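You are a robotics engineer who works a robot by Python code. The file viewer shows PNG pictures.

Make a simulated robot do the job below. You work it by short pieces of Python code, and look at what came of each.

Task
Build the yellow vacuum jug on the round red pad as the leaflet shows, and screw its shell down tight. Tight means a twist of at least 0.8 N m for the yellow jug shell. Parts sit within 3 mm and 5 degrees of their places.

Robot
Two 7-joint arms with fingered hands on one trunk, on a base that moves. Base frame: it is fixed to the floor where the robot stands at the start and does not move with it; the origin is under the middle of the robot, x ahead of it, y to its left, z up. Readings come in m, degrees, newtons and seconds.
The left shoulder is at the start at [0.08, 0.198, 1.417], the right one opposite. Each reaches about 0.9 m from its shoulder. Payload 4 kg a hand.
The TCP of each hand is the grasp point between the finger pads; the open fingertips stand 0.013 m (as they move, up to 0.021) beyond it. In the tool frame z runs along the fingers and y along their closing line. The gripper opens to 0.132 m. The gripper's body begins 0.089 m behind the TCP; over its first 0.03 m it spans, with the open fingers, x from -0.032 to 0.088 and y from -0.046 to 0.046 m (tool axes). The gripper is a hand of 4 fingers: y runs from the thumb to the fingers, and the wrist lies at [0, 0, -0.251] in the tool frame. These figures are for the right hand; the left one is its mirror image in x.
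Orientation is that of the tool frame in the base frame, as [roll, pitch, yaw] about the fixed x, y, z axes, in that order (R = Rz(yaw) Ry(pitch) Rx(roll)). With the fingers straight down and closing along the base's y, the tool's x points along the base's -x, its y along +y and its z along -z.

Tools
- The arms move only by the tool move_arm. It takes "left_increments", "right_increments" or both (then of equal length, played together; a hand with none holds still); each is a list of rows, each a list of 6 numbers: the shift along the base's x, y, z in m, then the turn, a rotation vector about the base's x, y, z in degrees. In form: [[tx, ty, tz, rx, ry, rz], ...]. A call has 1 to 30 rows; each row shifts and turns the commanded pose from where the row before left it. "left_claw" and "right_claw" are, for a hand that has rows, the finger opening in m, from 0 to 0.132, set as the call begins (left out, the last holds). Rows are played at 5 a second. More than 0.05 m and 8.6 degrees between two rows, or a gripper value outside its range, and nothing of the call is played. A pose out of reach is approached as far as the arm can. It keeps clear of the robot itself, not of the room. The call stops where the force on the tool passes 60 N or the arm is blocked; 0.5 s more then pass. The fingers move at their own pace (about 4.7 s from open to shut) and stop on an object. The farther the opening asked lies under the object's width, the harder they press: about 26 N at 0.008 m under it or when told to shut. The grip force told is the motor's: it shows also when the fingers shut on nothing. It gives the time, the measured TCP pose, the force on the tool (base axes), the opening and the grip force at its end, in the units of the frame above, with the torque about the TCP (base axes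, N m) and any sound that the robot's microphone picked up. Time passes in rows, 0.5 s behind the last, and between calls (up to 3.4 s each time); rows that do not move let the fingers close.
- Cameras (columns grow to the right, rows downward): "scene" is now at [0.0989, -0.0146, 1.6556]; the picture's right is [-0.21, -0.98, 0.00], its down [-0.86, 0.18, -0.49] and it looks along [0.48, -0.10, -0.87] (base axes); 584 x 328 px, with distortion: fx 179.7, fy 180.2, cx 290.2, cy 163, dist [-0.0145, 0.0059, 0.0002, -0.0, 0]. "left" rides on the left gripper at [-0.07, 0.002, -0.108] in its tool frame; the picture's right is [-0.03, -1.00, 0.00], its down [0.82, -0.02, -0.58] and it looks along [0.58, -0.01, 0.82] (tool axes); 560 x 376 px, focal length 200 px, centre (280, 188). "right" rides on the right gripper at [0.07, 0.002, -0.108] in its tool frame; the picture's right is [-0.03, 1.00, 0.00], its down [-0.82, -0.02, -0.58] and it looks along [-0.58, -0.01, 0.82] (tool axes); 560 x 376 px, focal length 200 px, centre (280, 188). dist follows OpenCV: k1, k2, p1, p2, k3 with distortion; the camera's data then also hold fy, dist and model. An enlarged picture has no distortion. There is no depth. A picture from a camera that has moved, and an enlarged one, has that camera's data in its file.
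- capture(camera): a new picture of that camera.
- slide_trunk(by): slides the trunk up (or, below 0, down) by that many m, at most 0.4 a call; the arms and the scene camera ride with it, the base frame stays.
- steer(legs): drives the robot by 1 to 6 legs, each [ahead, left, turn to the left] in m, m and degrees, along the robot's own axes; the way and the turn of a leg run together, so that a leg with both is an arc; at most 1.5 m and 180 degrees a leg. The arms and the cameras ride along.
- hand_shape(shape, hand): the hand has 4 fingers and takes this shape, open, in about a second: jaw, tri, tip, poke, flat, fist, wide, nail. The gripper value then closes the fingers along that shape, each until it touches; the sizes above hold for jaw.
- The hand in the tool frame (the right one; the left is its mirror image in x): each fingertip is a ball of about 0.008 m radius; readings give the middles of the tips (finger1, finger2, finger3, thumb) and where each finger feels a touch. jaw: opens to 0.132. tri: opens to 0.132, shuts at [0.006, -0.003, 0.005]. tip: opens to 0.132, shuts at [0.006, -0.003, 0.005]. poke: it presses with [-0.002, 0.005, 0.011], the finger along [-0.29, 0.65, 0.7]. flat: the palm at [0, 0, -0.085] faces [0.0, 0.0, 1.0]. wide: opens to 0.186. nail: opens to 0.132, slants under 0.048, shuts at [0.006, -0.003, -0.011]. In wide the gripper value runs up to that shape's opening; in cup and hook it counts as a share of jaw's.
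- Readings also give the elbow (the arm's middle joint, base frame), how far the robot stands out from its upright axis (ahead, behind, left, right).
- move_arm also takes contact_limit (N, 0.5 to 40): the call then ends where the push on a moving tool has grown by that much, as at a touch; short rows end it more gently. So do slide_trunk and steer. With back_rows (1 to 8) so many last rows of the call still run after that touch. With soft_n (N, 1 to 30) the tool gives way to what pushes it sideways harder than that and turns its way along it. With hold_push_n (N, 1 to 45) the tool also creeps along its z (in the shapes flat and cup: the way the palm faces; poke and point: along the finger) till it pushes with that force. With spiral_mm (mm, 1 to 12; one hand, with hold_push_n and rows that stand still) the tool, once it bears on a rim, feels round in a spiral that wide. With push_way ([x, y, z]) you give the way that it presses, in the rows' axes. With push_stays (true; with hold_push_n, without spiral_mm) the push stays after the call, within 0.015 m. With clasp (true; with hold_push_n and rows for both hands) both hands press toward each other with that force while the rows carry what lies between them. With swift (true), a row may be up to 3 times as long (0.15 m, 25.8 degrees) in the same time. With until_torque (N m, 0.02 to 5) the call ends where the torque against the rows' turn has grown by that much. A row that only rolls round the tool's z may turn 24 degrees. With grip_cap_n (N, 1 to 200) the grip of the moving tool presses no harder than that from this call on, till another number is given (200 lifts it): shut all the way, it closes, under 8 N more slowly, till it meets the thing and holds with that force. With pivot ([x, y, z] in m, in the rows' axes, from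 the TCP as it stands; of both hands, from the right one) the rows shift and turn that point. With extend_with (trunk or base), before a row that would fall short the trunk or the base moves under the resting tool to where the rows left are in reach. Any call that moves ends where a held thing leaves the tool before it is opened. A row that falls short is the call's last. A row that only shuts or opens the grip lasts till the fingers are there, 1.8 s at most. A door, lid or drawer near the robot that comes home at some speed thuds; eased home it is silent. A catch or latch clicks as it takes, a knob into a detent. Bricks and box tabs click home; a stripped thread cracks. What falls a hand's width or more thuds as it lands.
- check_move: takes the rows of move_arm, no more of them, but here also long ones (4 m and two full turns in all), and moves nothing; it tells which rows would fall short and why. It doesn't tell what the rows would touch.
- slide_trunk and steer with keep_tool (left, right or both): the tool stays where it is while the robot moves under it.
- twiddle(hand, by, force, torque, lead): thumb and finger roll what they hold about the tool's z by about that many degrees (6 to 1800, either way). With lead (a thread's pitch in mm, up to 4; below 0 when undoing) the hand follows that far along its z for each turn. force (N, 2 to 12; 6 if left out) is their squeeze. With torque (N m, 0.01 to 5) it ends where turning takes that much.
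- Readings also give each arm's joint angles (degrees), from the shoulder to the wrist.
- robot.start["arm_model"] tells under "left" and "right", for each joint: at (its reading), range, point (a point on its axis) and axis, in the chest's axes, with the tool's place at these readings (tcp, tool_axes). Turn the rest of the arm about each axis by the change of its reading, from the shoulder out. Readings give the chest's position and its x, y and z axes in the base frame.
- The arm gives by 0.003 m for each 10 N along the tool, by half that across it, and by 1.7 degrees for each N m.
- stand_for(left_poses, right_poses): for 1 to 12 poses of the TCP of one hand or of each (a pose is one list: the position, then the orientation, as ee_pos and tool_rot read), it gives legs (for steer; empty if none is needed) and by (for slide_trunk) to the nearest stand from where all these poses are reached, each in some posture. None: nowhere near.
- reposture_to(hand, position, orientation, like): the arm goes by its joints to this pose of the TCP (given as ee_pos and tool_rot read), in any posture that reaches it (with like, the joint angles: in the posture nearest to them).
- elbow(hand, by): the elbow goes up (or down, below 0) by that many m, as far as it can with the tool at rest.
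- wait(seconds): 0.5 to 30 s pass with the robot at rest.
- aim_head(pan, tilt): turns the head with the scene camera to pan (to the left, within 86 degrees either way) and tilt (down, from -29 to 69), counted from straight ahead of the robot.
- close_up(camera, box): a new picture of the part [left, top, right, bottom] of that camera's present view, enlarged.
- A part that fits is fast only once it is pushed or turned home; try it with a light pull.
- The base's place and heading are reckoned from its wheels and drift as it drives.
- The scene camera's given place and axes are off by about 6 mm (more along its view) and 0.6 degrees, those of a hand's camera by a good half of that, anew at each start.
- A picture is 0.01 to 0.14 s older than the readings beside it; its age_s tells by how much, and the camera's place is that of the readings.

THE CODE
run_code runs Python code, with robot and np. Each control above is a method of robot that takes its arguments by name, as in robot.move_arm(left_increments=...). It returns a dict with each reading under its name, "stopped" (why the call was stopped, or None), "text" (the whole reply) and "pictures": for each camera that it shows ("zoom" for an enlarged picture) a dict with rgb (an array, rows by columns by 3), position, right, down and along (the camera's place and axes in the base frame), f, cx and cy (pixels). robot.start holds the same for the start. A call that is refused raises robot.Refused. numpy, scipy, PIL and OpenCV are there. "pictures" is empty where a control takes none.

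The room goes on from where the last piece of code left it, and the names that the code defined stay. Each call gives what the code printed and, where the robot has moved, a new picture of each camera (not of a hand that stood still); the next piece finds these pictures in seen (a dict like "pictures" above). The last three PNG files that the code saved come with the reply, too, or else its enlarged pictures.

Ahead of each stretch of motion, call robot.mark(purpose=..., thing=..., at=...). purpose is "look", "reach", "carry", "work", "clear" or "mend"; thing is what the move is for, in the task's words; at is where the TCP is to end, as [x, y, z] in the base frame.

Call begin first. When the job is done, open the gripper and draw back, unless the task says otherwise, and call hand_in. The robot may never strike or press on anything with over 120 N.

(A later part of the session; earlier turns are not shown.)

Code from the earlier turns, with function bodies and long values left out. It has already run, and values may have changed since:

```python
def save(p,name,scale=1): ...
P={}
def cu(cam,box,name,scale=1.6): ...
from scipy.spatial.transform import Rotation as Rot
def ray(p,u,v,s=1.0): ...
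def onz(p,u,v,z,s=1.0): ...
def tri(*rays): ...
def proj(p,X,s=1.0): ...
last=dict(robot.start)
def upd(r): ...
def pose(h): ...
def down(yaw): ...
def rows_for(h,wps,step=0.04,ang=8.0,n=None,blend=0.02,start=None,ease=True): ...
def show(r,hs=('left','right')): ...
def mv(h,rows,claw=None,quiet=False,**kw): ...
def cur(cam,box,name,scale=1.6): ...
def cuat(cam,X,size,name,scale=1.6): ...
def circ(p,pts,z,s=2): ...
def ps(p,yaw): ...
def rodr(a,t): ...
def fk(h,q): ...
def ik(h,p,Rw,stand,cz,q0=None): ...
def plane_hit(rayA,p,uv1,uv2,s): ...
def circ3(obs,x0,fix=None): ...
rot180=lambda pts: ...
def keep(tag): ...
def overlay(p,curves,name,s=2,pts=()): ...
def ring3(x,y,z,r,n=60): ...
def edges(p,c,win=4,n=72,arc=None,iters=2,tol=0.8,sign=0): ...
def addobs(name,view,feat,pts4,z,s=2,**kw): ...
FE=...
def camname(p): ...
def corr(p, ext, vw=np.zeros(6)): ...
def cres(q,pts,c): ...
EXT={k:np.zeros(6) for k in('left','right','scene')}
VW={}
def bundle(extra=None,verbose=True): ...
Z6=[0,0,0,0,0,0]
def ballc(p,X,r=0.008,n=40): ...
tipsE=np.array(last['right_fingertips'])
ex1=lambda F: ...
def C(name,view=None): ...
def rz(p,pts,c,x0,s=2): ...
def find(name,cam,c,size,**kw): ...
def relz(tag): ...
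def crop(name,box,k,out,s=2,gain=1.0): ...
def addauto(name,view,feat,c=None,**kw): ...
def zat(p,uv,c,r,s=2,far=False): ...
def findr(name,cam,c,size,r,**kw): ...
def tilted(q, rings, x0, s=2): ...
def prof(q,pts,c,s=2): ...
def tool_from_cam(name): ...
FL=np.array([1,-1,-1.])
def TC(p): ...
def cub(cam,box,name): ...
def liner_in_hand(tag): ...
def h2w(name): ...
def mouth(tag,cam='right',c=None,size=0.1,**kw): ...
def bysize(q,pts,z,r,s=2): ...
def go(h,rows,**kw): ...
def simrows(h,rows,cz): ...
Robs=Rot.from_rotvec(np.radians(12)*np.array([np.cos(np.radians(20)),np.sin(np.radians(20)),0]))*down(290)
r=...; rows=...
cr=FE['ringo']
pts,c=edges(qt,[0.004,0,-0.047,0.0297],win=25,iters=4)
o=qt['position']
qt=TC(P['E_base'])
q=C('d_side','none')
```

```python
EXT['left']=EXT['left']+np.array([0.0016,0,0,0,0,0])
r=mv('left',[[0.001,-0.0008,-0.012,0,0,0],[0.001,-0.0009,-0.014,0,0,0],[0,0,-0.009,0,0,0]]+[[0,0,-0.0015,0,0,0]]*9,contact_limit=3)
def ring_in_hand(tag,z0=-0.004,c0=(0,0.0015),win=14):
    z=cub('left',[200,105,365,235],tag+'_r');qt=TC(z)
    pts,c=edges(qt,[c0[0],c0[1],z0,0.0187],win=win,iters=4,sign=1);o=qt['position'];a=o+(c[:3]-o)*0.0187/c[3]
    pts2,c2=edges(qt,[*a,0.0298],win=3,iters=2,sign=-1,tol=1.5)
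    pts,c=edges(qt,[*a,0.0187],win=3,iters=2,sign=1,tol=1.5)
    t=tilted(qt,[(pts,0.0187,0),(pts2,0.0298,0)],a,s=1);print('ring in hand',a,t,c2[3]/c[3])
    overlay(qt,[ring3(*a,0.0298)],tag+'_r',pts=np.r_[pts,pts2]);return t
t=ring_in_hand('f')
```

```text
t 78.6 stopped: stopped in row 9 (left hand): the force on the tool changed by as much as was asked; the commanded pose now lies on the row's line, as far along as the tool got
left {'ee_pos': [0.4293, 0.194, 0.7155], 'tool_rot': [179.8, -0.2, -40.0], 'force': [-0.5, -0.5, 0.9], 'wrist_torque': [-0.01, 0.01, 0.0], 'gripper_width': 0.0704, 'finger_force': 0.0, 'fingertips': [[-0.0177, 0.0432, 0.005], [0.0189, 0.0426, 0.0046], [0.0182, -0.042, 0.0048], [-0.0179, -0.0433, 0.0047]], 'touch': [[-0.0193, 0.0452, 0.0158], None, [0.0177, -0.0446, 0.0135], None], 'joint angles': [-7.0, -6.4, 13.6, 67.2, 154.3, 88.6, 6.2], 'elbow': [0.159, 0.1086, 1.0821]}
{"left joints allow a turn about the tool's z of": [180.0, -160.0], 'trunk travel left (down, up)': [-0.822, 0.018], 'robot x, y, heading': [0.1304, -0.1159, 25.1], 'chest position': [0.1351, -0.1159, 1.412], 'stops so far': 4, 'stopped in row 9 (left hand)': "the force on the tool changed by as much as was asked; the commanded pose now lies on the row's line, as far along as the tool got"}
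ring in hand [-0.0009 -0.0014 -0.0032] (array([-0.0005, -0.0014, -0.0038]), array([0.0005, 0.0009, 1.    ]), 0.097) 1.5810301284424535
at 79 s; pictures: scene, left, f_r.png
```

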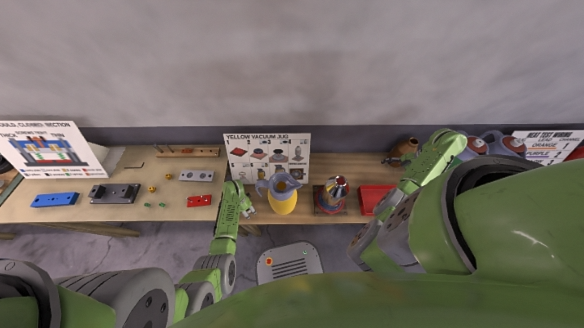

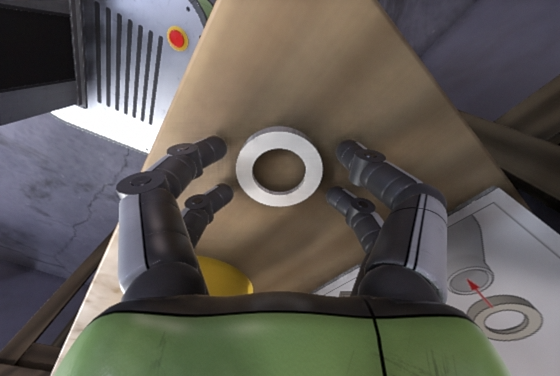

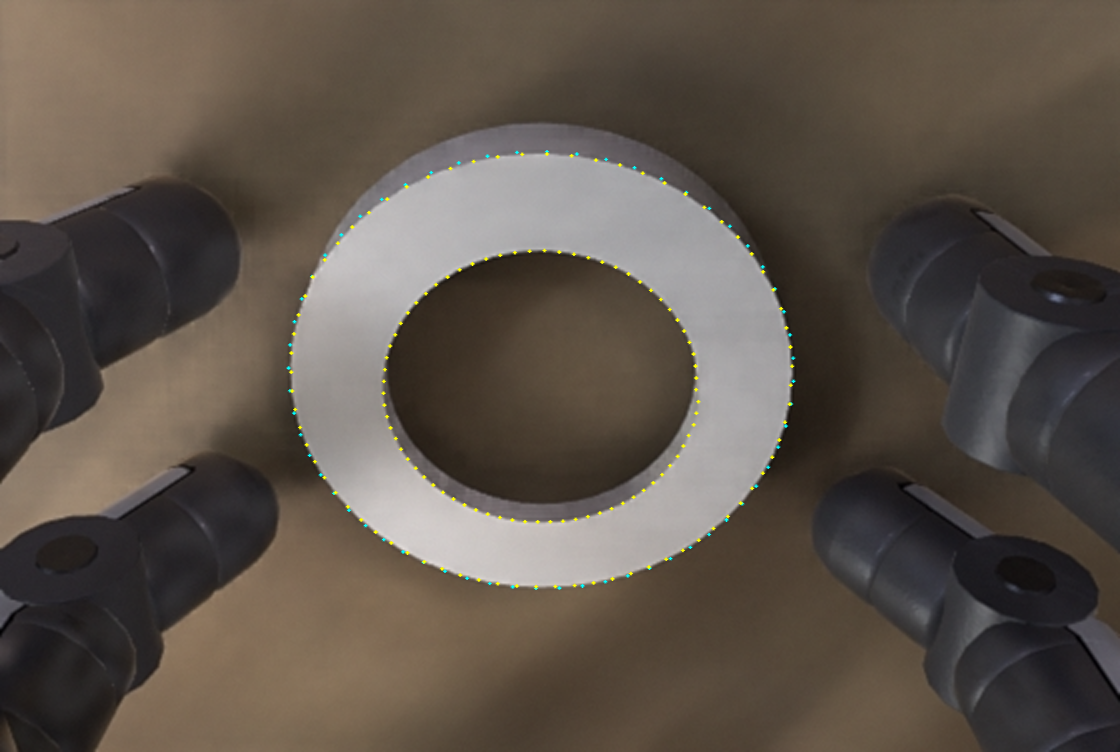

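```python
r=mv('left',[Z6]*5,claw=0.034,grip_cap_n=5,hold_push_n=2)
t=ring_in_hand('g',c0=(0,0))
```

```text
t 80.1 stopped: None
left {'ee_pos': [0.4298, 0.1948, 0.7149], 'tool_rot': [179.7, -0.2, -40.0], 'force': [-0.5, 0.2, 1.1], 'mean force': [0.01, -0.26, 1.39], 'wrist_torque': [0.0, 0.03, 0.0], 'gripper_width': 0.0439, 'finger_force': 4.9, 'fingertips': [[-0.0181, 0.0302, 0.0047], [0.0177, 0.0288, 0.0041], [0.0179, -0.0291, 0.0052], [-0.0192, -0.0304, 0.0057]], 'touch': [[-0.0164, 0.0266, 0.0073], [0.0149, 0.0239, 0.0064], [0.0146, -0.0242, 0.0052], [-0.0158, -0.0244, 0.0058]], 'joint angles': [-7.1, -6.3, 13.5, 67.1, 154.3, 88.6, 6.2], 'elbow': [0.159, 0.1086, 1.0821]}
{"left joints allow a turn about the tool's z of": [180.0, -160.0], 'trunk travel left (down, up)': [-0.822, 0.018], 'robot x, y, heading': [0.1304, -0.1159, 25.1], 'chest position': [0.1351, -0.1159, 1.412], 'stops so far': 4}
ring in hand [-0.0009 -0.0004 -0.0028] (array([-0.0004, -0.0004, -0.0037]), array([-0.0056,  0.0008,  1.    ]), 0.123) 1.5807772063791576
at 80 s; pictures: scene, left, g_r.png
```

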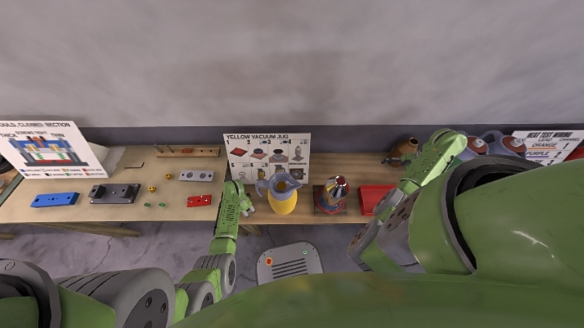

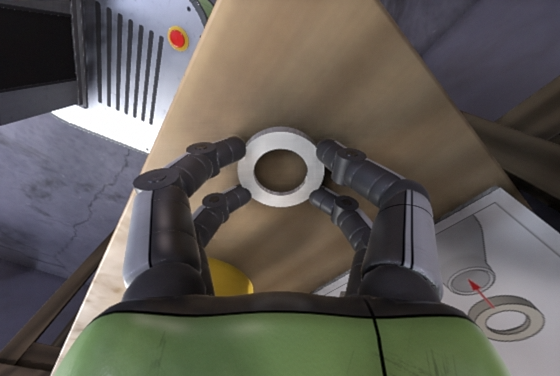

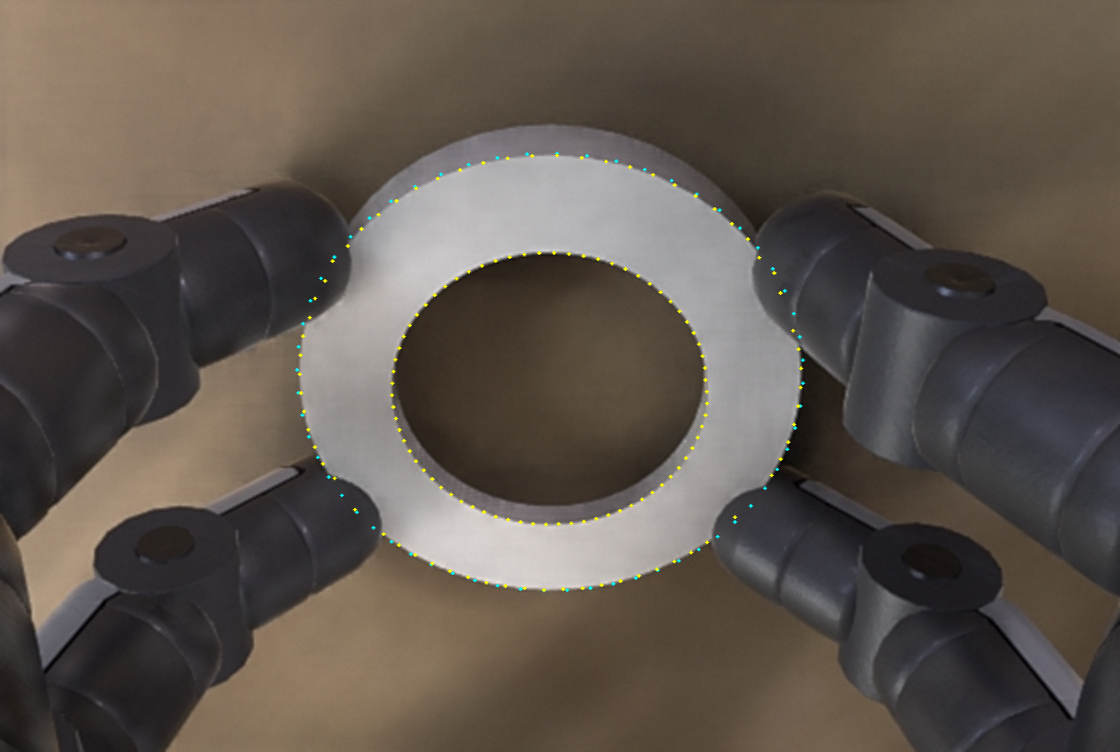

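```python
robot.mark(purpose='carry',thing='white seal ring',at=[0.5664,-0.2253,0.977])
r=mv('left',[[0,0,0.005,0,0,0],[0,0,0.008,0,0,0],[0,0,0.008,0,0,0]])
t=ring_in_hand('h',c0=(0,0))
if abs(t[0][2]+0.004)<0.003 and not r['stopped']:
    rows=rows_for('left',[([0.428,0.195,0.97],down(-35)),([0.47,0.10,1.025],down(-15)),([0.552,-0.18,1.025],down(18)),([0.5664,-0.2253,1.012],down(20)),([0.5664,-0.2253,0.996],down(20))],step=0.036,blend=0.03)
    r=go('left',rows)
    if r and not r['stopped']:
        t=ring_in_hand('i',c0=(0,0));cub('right',[255,305,320,352],'i_side')
```

```text
t 81.7 stopped: None
left {'ee_pos': [0.4291, 0.1947, 0.7345], 'tool_rot': [179.7, -0.2, -40.0], 'force': [1.1, -0.6, 0.1], 'wrist_torque': [0.02, 0.02, -0.01], 'gripper_width': 0.0439, 'finger_force': 5.2, 'fingertips': [[-0.0181, 0.0302, 0.0047], [0.0177, 0.0288, 0.0041], [0.0179, -0.0291, 0.0052], [-0.0192, -0.0304, 0.0057]], 'touch': [[-0.0154, 0.0244, 0.0057], [0.0147, 0.0244, 0.006], [0.0153, -0.0238, 0.0048], [-0.0163, -0.0253, 0.0069]], 'joint angles': [-7.0, -9.1, 16.3, 71.0, 152.3, 93.5, 4.2], 'elbow': [0.1492, 0.1043, 1.0844]}
{"left joints allow a turn about the tool's z of": [180.0, -160.0], 'trunk travel left (down, up)': [-0.822, 0.018], 'robot x, y, heading': [0.1304, -0.1159, 25.1], 'chest position': [0.1352, -0.1158, 1.412], 'stops so far': 4}
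ring in hand [-0.001  -0.0004 -0.0027] (array([-0.0002, -0.0004, -0.004 ]), array([-0.0108,  0.0004,  0.9999]), 0.14) 1.5784038080967788
t 86.5 stopped: None
left {'ee_pos': [0.5664, -0.2266, 0.9955], 'tool_rot': [-179.8, 0.2, 19.8], 'force': [0.1, -0.3, 1.2], 'wrist_torque': [0.02, 0.0, -0.05], 'gripper_width': 0.0439, 'finger_force': 4.8, 'fingertips': [[-0.0181, 0.0302, 0.0047], [0.0177, 0.0288, 0.0041], [0.0179, -0.0291, 0.0052], [-0.0192, -0.0304, 0.0057]], 'touch': [[-0.0147, 0.025, 0.0066], [0.0155, 0.0241, 0.0059], [0.0142, -0.0238, 0.0048], [-0.0158, -0.0249, 0.0063]], 'joint angles': [-60.9, 38.4, 6.2, 63.7, 126.6, 139.2, 92.6], 'elbow': [0.3225, -0.0455, 1.1897]}
{"left joints allow a turn about the tool's z of": [280.0, -80.0], 'trunk travel left (down, up)': [-0.822, 0.018], 'robot x, y, heading': [0.1304, -0.1159, 25.1], 'chest position': [0.1351, -0.1183, 1.4116], 'stops so far': 4}
ring in hand [ 0.0027 -0.0004 -0.0114] (array([ 0.0023, -0.0001, -0.0106]), array([0.0076, 0.0035, 1.    ]), 0.266) 1.6043350742949471
at 87 s; pictures: scene, left, h_r.png, i_r.png, i_side.png
```

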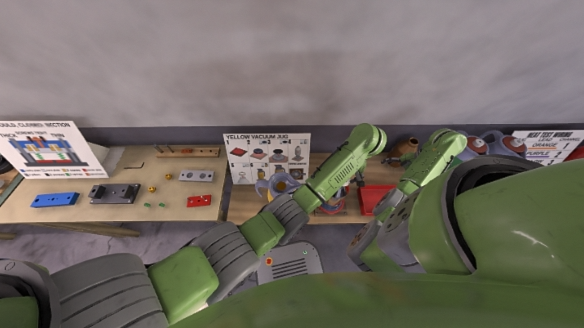

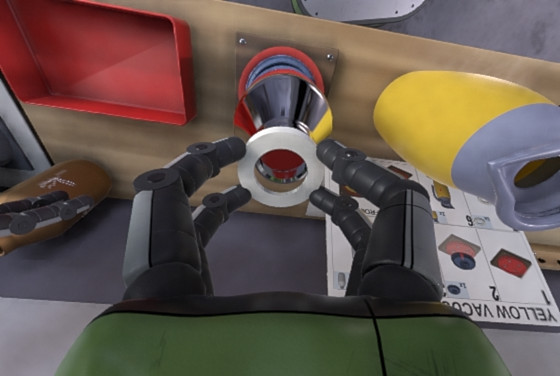

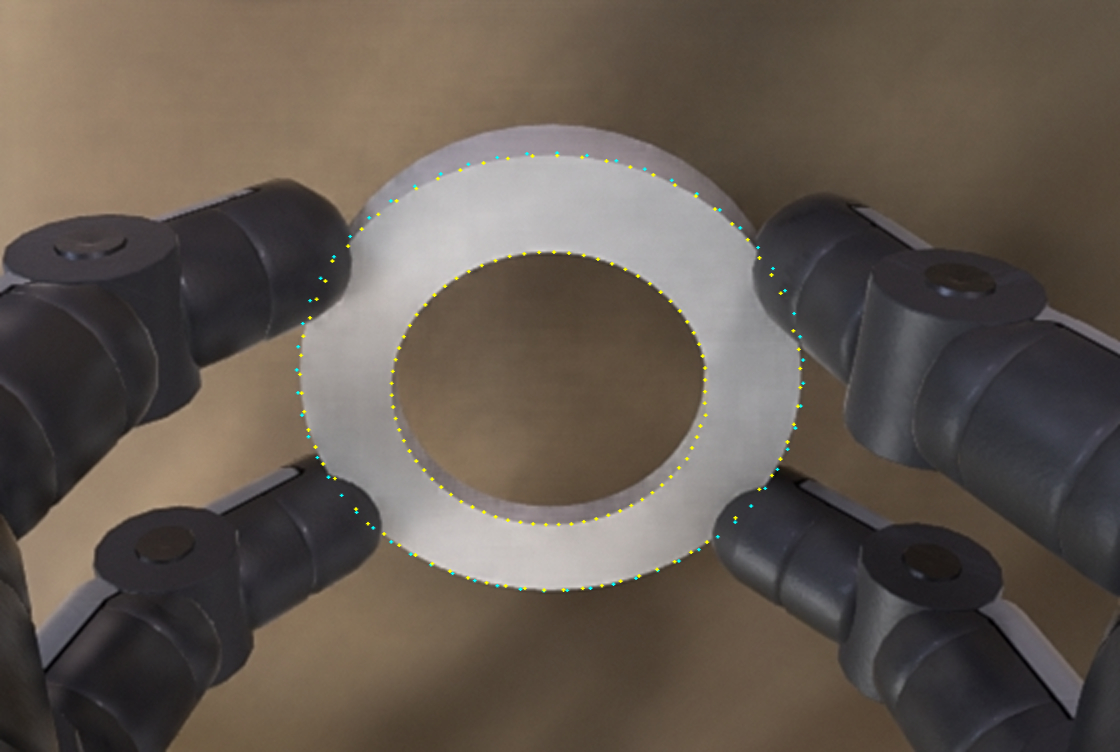

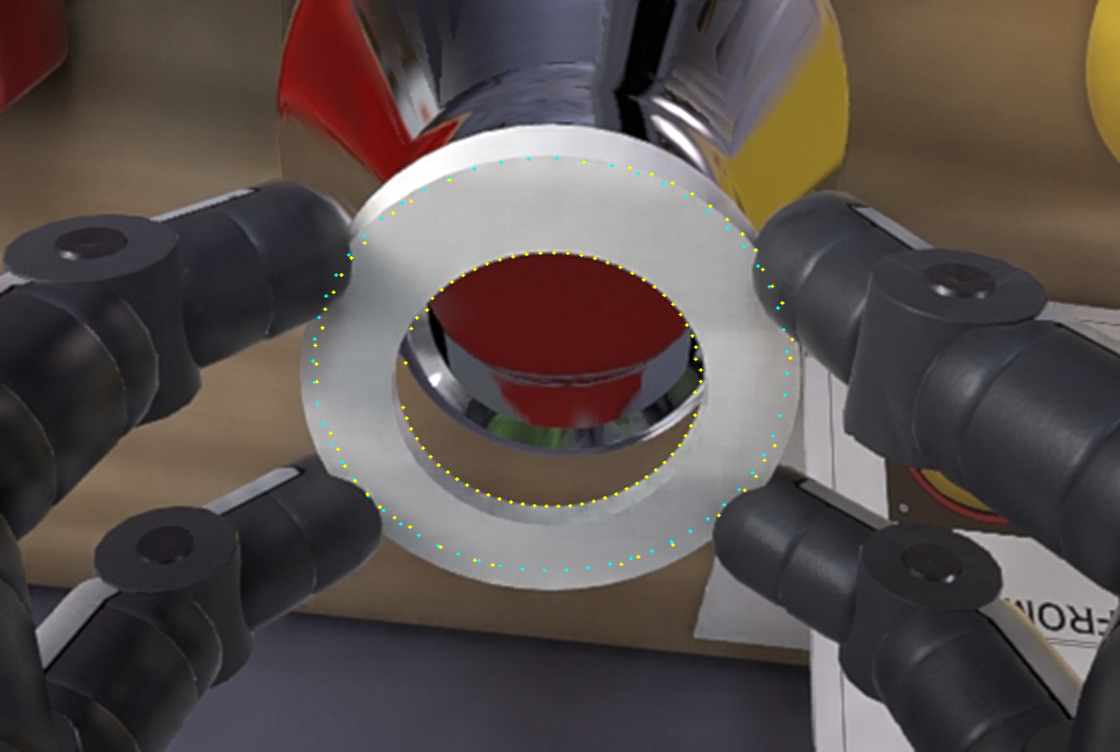

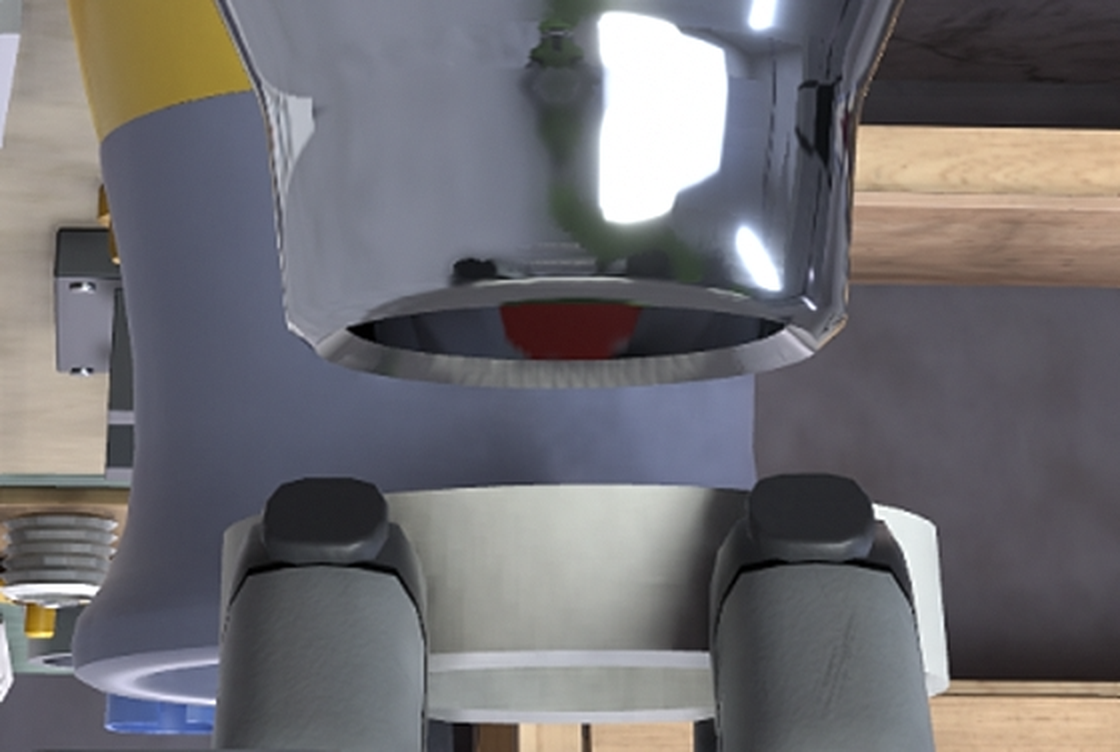

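```python
keep('i')
def lateral(q,pts,c,s=2):
    out=[]
    for u,v in pts:
        o,d=ray(q,u,v,s);dn=d[:2]/np.linalg.norm(d[:2]);t=((c[:2]-o[:2])@dn)/np.linalg.norm(d[:2]);X=o+t*d
        out.append((float(np.array([dn[1],-dn[0]])@(X[:2]-c[:2])),float(X[2])))
    return np.array(out)
c0=np.array([0.5665,-0.2253]);q=C('i_side','none');dn=(c0-q['position'][:2]);dn/=np.linalg.norm(dn);print('lateral dir',dn[1],-dn[0])
A=lateral(q,[(222,545),(937,525)],c0);B=lateral(q,[(288,325),(848,318)],c0);print('ring',A,A.mean(0),'neck',B,B.mean(0))
qt=TC(P['i_r'])
pts=[(400,350),(420,393),(470,434),(560,454),(640,441),(700,405)]
for zz in (-0.026,-0.028,-0.030): print(zz,circ(qt,pts,zz))
print('shoulder',lateral(qt,[(278,120),(849,125)],np.zeros(2)))
Rm,t=h2w('i_r');print('ring world',Rm@np.array([-0.0004,-0.0004,-0.0037])+t,t)
b=findr('i_pad','left',FE['pad'],0.22,FE['pad'][3],win=8,arc=[(10,170)],iters=3)
z=cub('left',[370,60,560,240],'i_shell')
```

```text
lateral dir 0.9398278742021867 0.34164830875126323
ring [[ 0.03    0.9839]
 [-0.0303  0.9829]] [-0.0002  0.9834] neck [[ 0.0249  0.9685]
 [-0.0241  0.9683]] [0.0004 0.9684]
-0.026 (array([-0.0013,  0.0017]), 0.0243, 0.00035)
-0.028 (array([-0.0003,  0.0018]), 0.0246, 0.00035)
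-0.03 (array([0.0007, 0.0018]), 0.025, 0.00035)
shoulder [[ 0.043  -0.0282]
 [-0.0445 -0.0227]]
ring world [ 0.5649 -0.2255  0.9936] [ 0.5651 -0.225   0.9973]
i_pad [ 0.5675 -0.2226  0.7266  0.0762] 32
   by size: [ 0.5675 -0.2226  0.7268]
at 87 s; pictures: i_pad.png, i_shell.png
```

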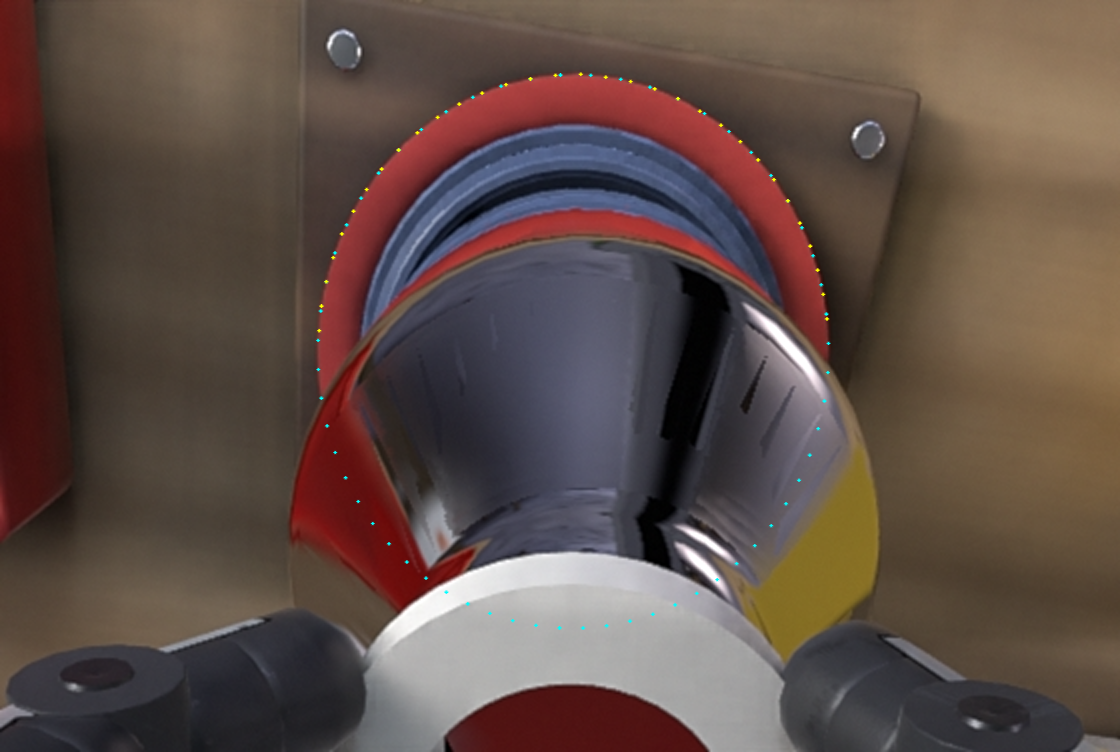

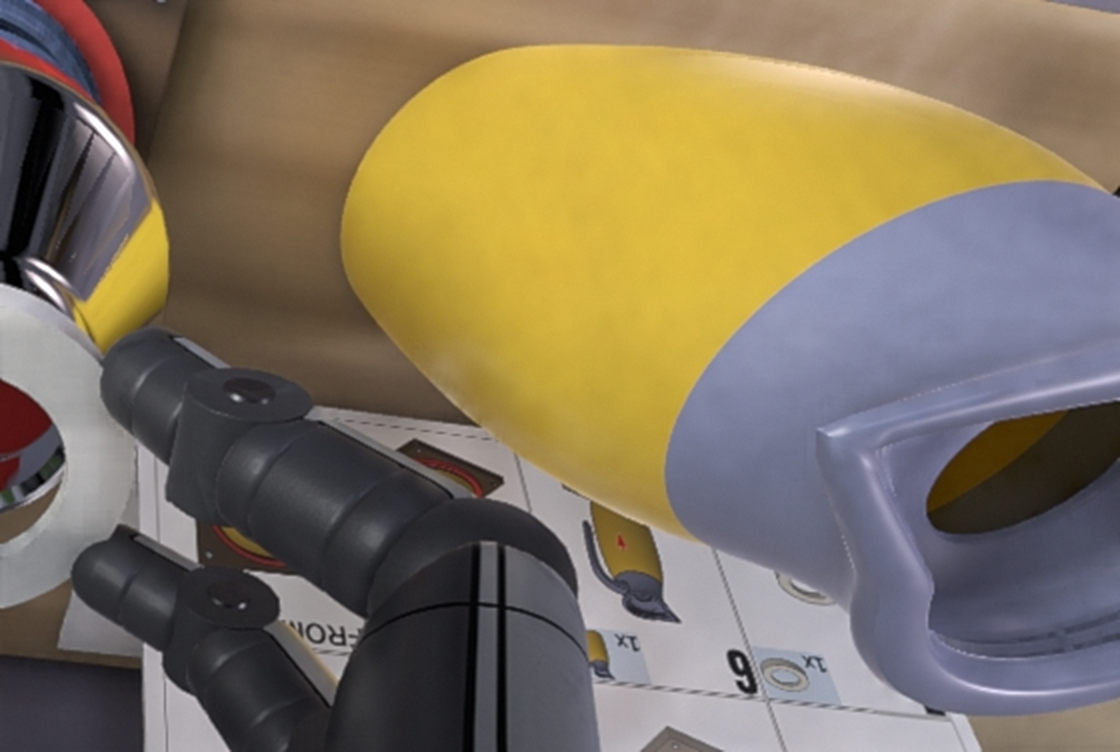

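```python
r=mv('left',[[-0.0001,0.0019,-0.006,0,0,0],[0,0,-0.005,0,0,0]],contact_limit=3)
cub('left',[200,105,365,235],'j_r');cub('right',[255,305,320,352],'j_side')
qt=TC(P['j_r']);overlay(qt,[ring3(-0.0004,-0.0004,-0.0165,0.0193),ring3(-0.0004,-0.0004,-0.0037,0.0187),ring3(-0.0004,-0.0004,-0.0165-0.068,0.0525)],'t1')
```

```text
t 88.0 stopped: None
left {'ee_pos': [0.5669, -0.2233, 0.9845], 'tool_rot': [-179.8, 0.1, 19.7], 'force': [-0.9, 0.1, -0.7], 'wrist_torque': [0.0, -0.01, 0.03], 'gripper_width': 0.0439, 'finger_force': 5.0, 'fingertips': [[-0.0181, 0.0302, 0.0047], [0.0177, 0.0288, 0.0041], [0.0179, -0.0291, 0.0052], [-0.0192, -0.0304, 0.0057]], 'touch': [[-0.0157, 0.0246, 0.0062], [0.0145, 0.0233, 0.007], [0.0145, -0.0237, 0.0052], [-0.016, -0.0253, 0.0061]], 'joint angles': [-60.6, 37.8, 5.2, 64.1, 128.3, 136.8, 93.9], 'elbow': [0.3202, -0.0447, 1.181]}
{"left joints allow a turn about the tool's z of": [280.0, -70.0], 'trunk travel left (down, up)': [-0.822, 0.018], 'robot x, y, heading': [0.1304, -0.1159, 25.1], 'chest position': [0.1354, -0.1188, 1.4116], 'stops so far': 4}
at 88 s; pictures: scene, left, j_r.png, j_side.png, t1.png
```

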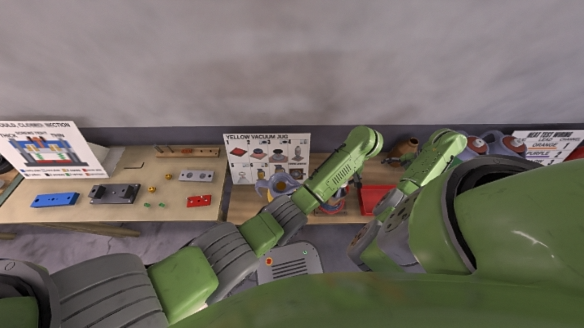

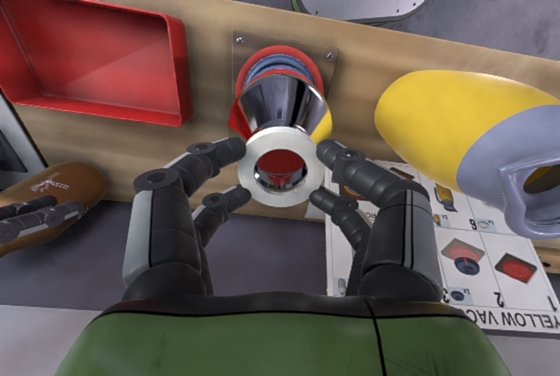

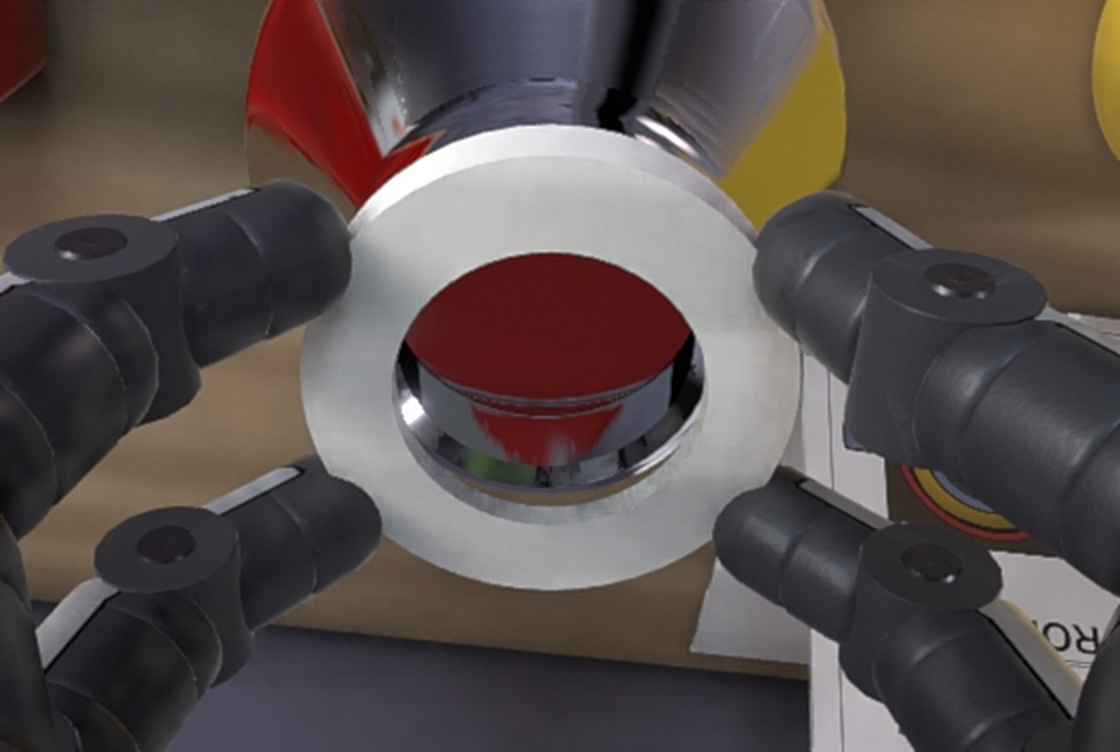

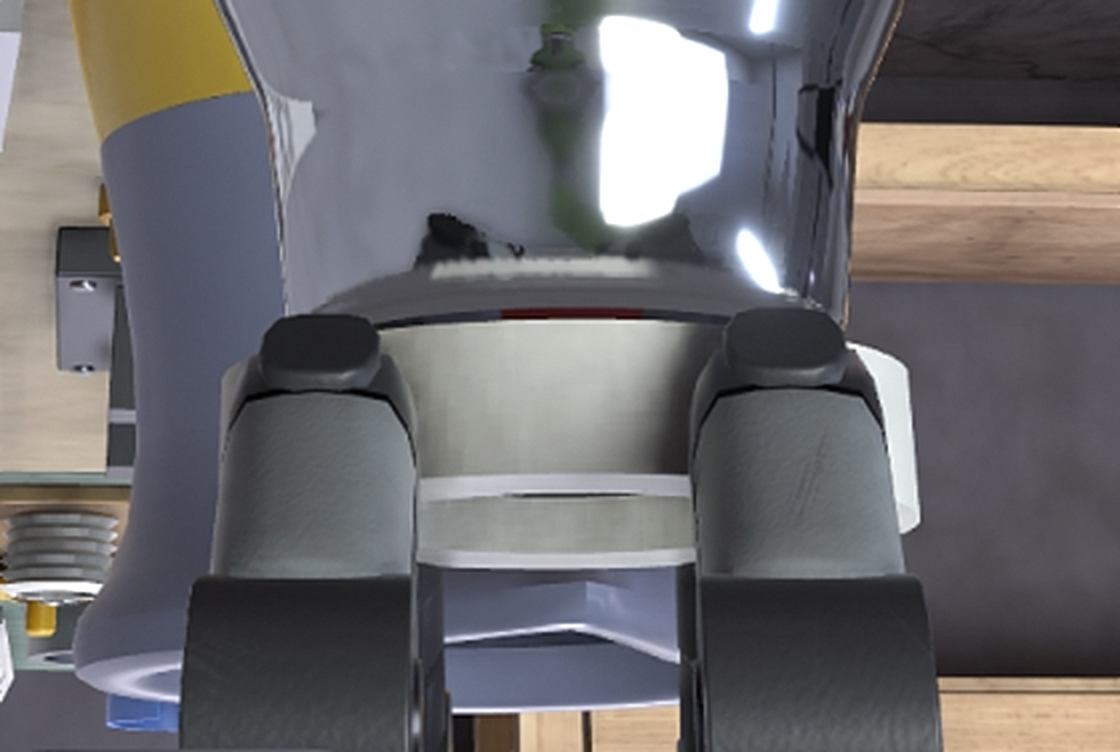

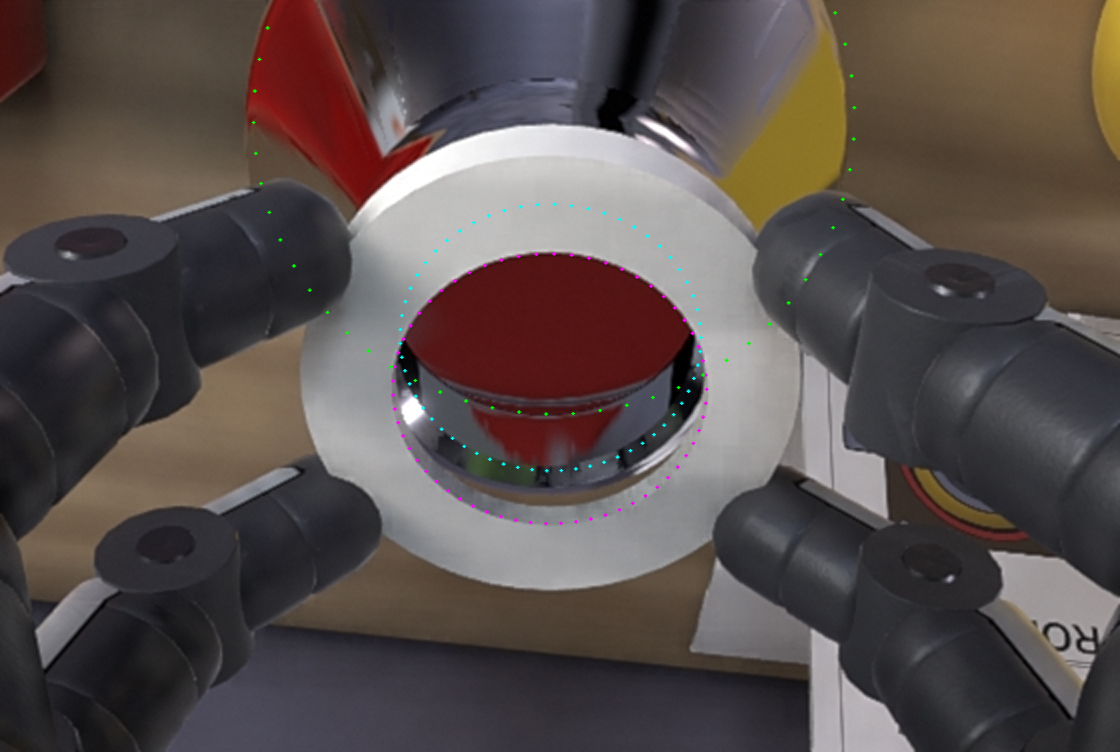

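```python
r=mv('left',[[-0.0003,-0.0007,-0.0015,0,0,0],[0,0,-0.002,0,0,0],[0,0,-0.002,0,0,0],[0,0,-0.001,0,0,0],[0,0,-0.001,0,0,0]],contact_limit=2)
cub('left',[200,105,365,235],'k_r');cub('right',[255,305,320,352],'k_side')
```

```text
t 89.4 stopped: None
left {'ee_pos': [0.5663, -0.2234, 0.9778], 'tool_rot': [-179.8, 0.1, 19.7], 'force': [0.0, -0.1, 0.3], 'wrist_torque': [0.02, 0.0, -0.02], 'gripper_width': 0.0439, 'finger_force': 5.3, 'fingertips': [[-0.0181, 0.0302, 0.0047], [0.0177, 0.0288, 0.0041], [0.0179, -0.0291, 0.0052], [-0.0192, -0.0304, 0.0057]], 'touch': [[-0.0154, 0.0251, 0.006], [0.0148, 0.024, 0.0055], [0.0142, -0.0232, 0.0053], [-0.0154, -0.0241, 0.0058]], 'joint angles': [-60.7, 38.0, 4.4, 63.7, 129.5, 135.0, 95.3], 'elbow': [0.3178, -0.0474, 1.1802]}
{"left joints allow a turn about the tool's z of": [280.0, -70.0], 'trunk travel left (down, up)': [-0.822, 0.018], 'robot x, y, heading': [0.1304, -0.1159, 25.1], 'chest position': [0.1357, -0.1175, 1.4133], 'stops so far': 4}
at 89 s; pictures: scene, left, k_r.png, k_side.png
```

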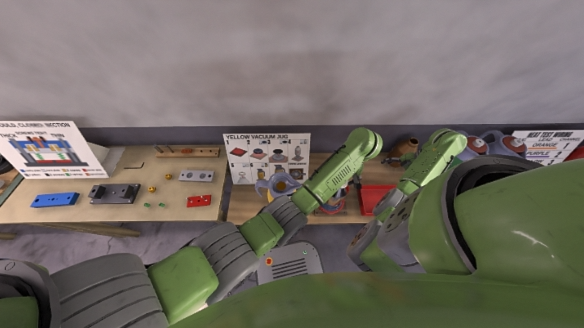

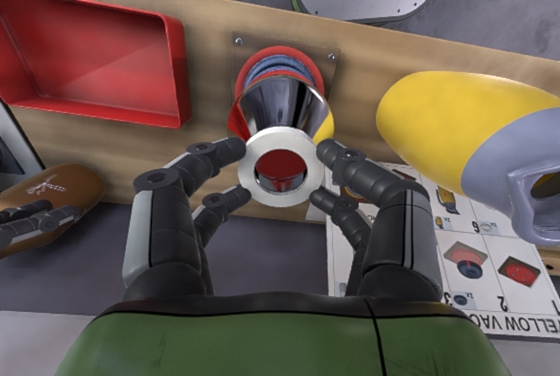

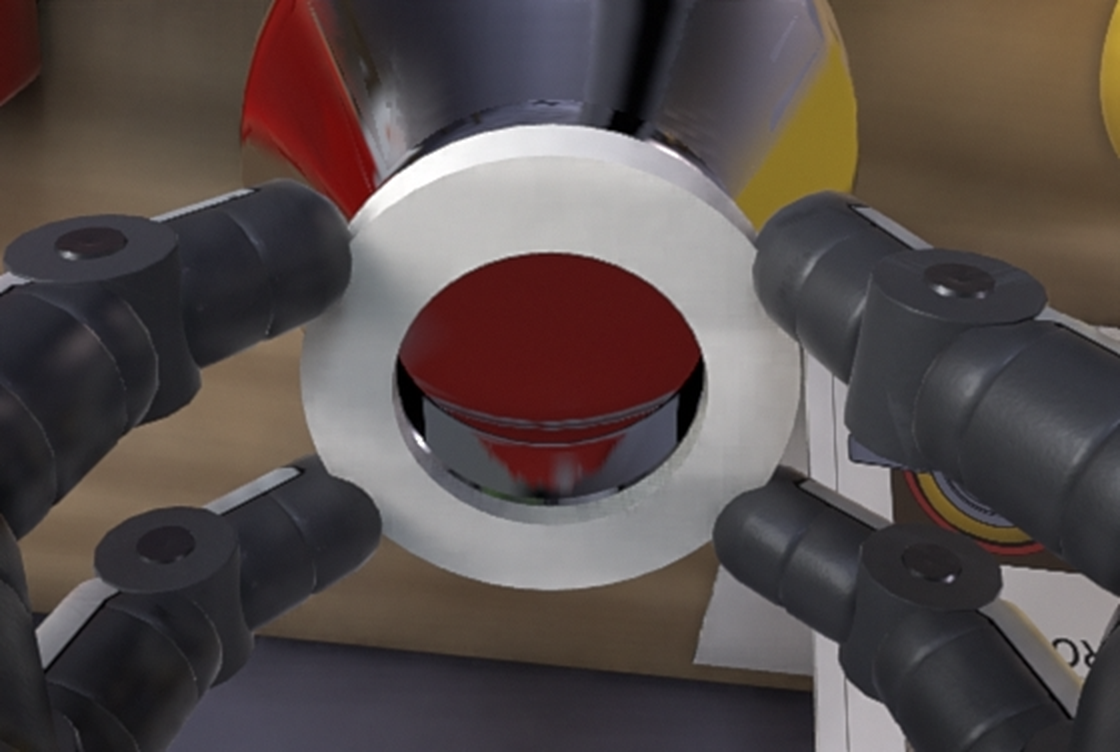

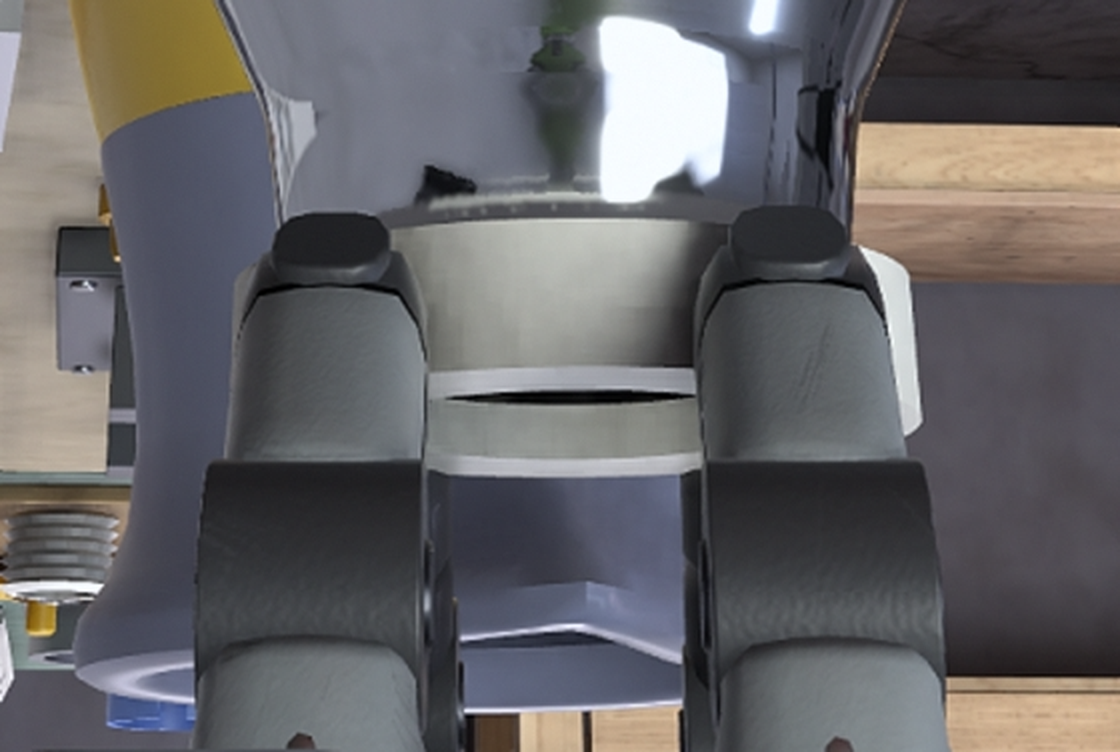

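```python
robot.mark(purpose='clear',thing='white seal ring',at=[0.5663,-0.2234,1.02])
r=mv('left',[[0,0,-0.0006,0,0,0],Z6,Z6],claw=0.075,quiet=True);print(r['left_gripper_width'],r.get('left_touch'),r['stopped'])
cub('left',[200,105,365,235],'m_r');cub('right',[255,305,320,352],'m_side')
addobs('B_shellR','B','yg',[(1100,181),(1000,197),(900,257),(820,333),(772,445),(790,500)],0.90,win=5)
addobs('i_shell','i','yg',[(1050,181),(930,208),(820,268),(720,357),(666,470),(690,533)],0.90,win=5,arc=[(60,260)])
addobs('B_shellL','BL','yg',[(0,312),(60,342),(120,393),(160,448),(175,480)],0.90,win=5,arc=[(0,90)])
addobs('r4','A','yg',[(540,417),(640,375),(735,359),(810,370)],0.90,s=1.6,win=5,arc=[(80,160)])
FE['yg']=[0.505,0.015,0.90,0.058]
addauto('i_pad','i','pad',win=8,arc=[(10,170)],iters=3)
bundle(ex1,verbose=False);print(FE['yg'],EXT['left'][:3]*1000,np.degrees(EXT['left'][3:]),VW['i'])
cs=FE['yg'];q=C('B_shellR')
print('hole',rz(q,[(997,478),(1020,497),(1090,480),(1030,420),(1100,368)],cs,[0.93,0.021]))
print('bottom',rz(q,[(526,285),(545,212),(590,163),(625,143),(535,328)],cs,[0.703,0.064]))
q=C('i_shell');print('hole',rz(q,[(928,508),(965,534),(1060,508),(980,440),(1090,406)],cs,[0.93,0.021]))
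print('bottom',rz(q,[(341,240),(365,150),(420,88),(480,55),(352,290)],cs,[0.703,0.064]))
print('spout',tri(ray(C('B_shellR'),913,371,2),ray(q,820,433,2),ray(P['a_shell'],914,263,2)))
print(lateral(C('i_side','none'),[(68,0),(102,145),(118,260),(131,380),(135,480),(125,545),(100,590),(78,630),(73,665),(755,420),(752,460)],cs))
```

```text
0.0738 None None
B_shellR yg 38 [0.4978 0.0285 0.9    0.0581]
i_shell yg 35 [0.5011 0.0234 0.9    0.0553]
B_shellL yg 8 [0.5027 0.0143 0.9    0.0555]
r4 yg 8 [0.5132 0.0371 0.9    0.059 ]
i_pad pad 32 [ 0.5675 -0.2226  0.7266  0.0762]
[0.499  0.0136 0.9098 0.054 ] [-1.7786  1.3796 -6.8011] [ 0.0912 -0.1612 -0.1228] [-0.0001 -0.0003 -0.0003  0.0007  0.0004 -0.0004]
hole (array([0.9454, 0.0193]), array([ 0.85,  0.99, -0.88, -1.27,  0.32]))
bottom (array([0.6958, 0.0627]), array([-0.5 ,  0.72, -0.3 , -0.75,  0.83]))
hole (array([0.9464, 0.0186]), array([ 2.19,  0.98,  0.11,  0.33, -3.62]))
bottom (array([0.7004, 0.0638]), array([-0.92,  0.36,  0.31, -0.09,  0.35]))
spout (array([ 0.5085, -0.0739,  0.9714]), [0.0009, 0.001, 0.0019])
[[ 0.0612  0.8914]
 [ 0.0544  0.9111]
 [ 0.0509  0.9261]
 [ 0.048   0.9412]
 [ 0.0466  0.9533]
 [ 0.0476  0.961 ]
 [ 0.0509  0.9662]
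 [ 0.0537  0.9708]
 [ 0.0541  0.9748]
 [-0.0455  0.9462]
 [-0.0447  0.9511]]
at 91 s; pictures: scene, left, m_r.png, m_side.png
```

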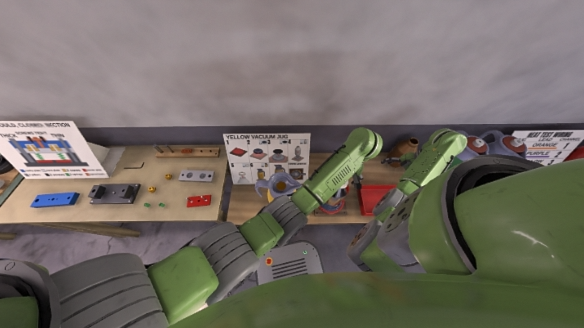

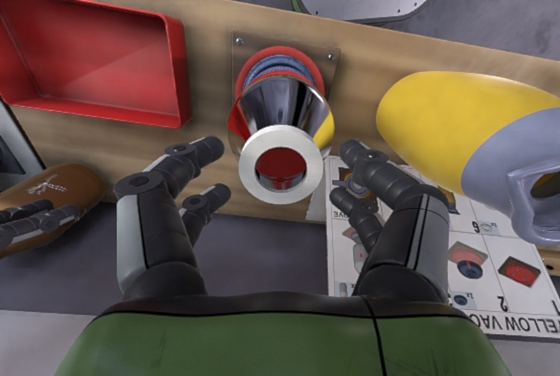

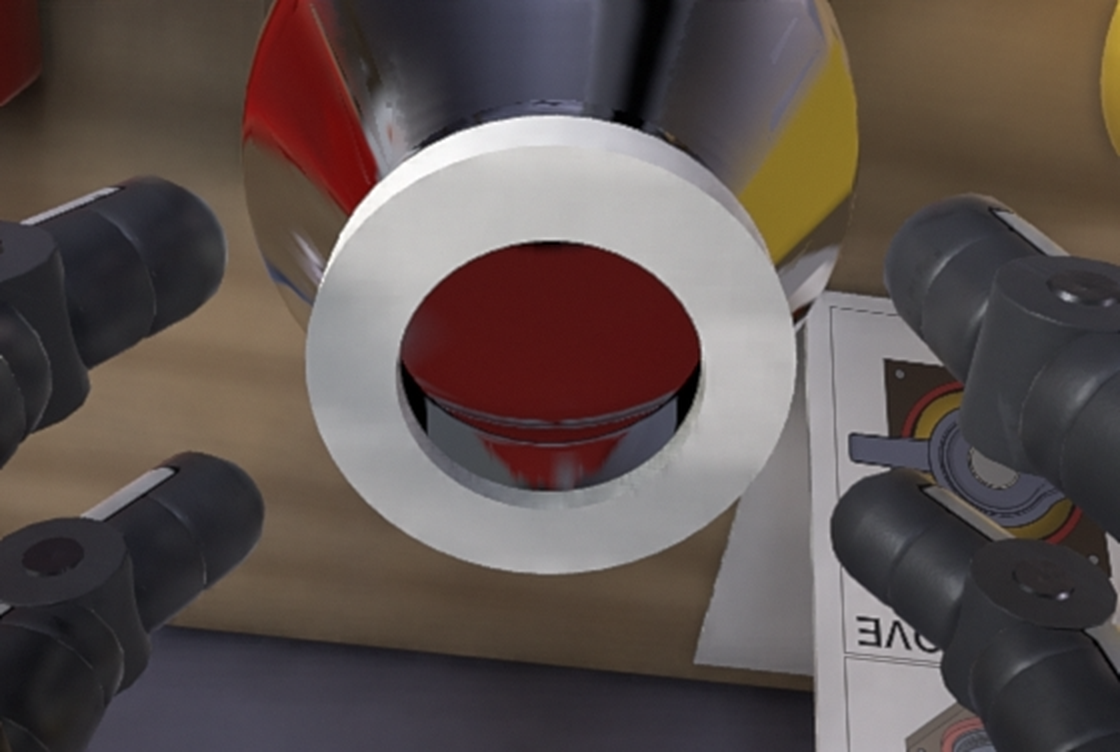

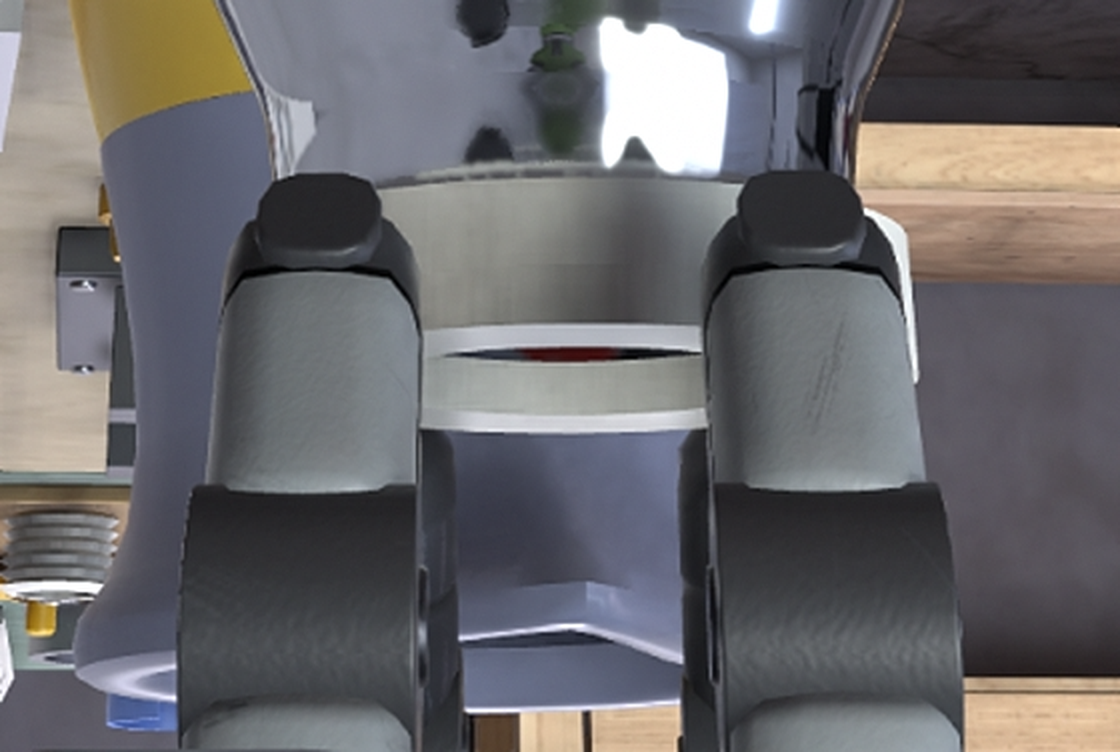

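```python
EXT['left']=np.r_[0.0015,0.00115,-0.0069,np.radians([-0.0138,-0.2925,-0.1769])]
r=upd(robot.slide_trunk(by=0.017));print(r['stopped'],r['left_ee_pos'],r['chest position'],r['trunk travel left (down, up)'])
robot.mark(purpose='reach',thing='yellow jug shell',at=[0.4995,0.014,0.954])
p,R=pose('left')
rows=rows_for('left',[([p[0],p[1]+0.005,1.02],down(24)),([0.51,-0.03,1.025],down(90)),([0.4995,0.014,1.01],down(96))],step=0.035,blend=0.025)
r=go('left',rows,claw=0.128)
cuat('left',[0.4995,0.014,0.955],0.19,'n_shell',2);cub('right',[255,295,320,342],'n_side')
```

```text
None [0.5654, -0.2241, 0.9944] [0.1349, -0.1173, 1.4274] [-0.839, 0.001]
t 95.1 stopped: None
left {'ee_pos': [0.5004, 0.013, 1.0103], 'tool_rot': [-179.9, 0.2, 96.3], 'force': [1.1, 0.6, 0.3], 'wrist_torque': [0.02, 0.01, 0.02], 'gripper_width': 0.1281, 'finger_force': 0.1, 'fingertips': [[-0.0181, 0.0714, 0.0056], [0.018, 0.0722, 0.006], [0.0175, -0.0723, 0.0052], [-0.0182, -0.0718, 0.0054]], 'joint angles': [-37.1, -13.1, 52.1, 76.9, 113.3, 156.0, 131.8], 'elbow': [0.2148, 0.0773, 1.1611]}
{"left joints allow a turn about the tool's z of": [320.0, -40.0], 'trunk travel left (down, up)': [-0.839, 0.001], 'robot x, y, heading': [0.1304, -0.1159, 25.1], 'chest position': [0.1351, -0.1164, 1.4324], 'stops so far': 4}
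at 95 s; pictures: scene, right, left, n_shell.png, n_side.png
```

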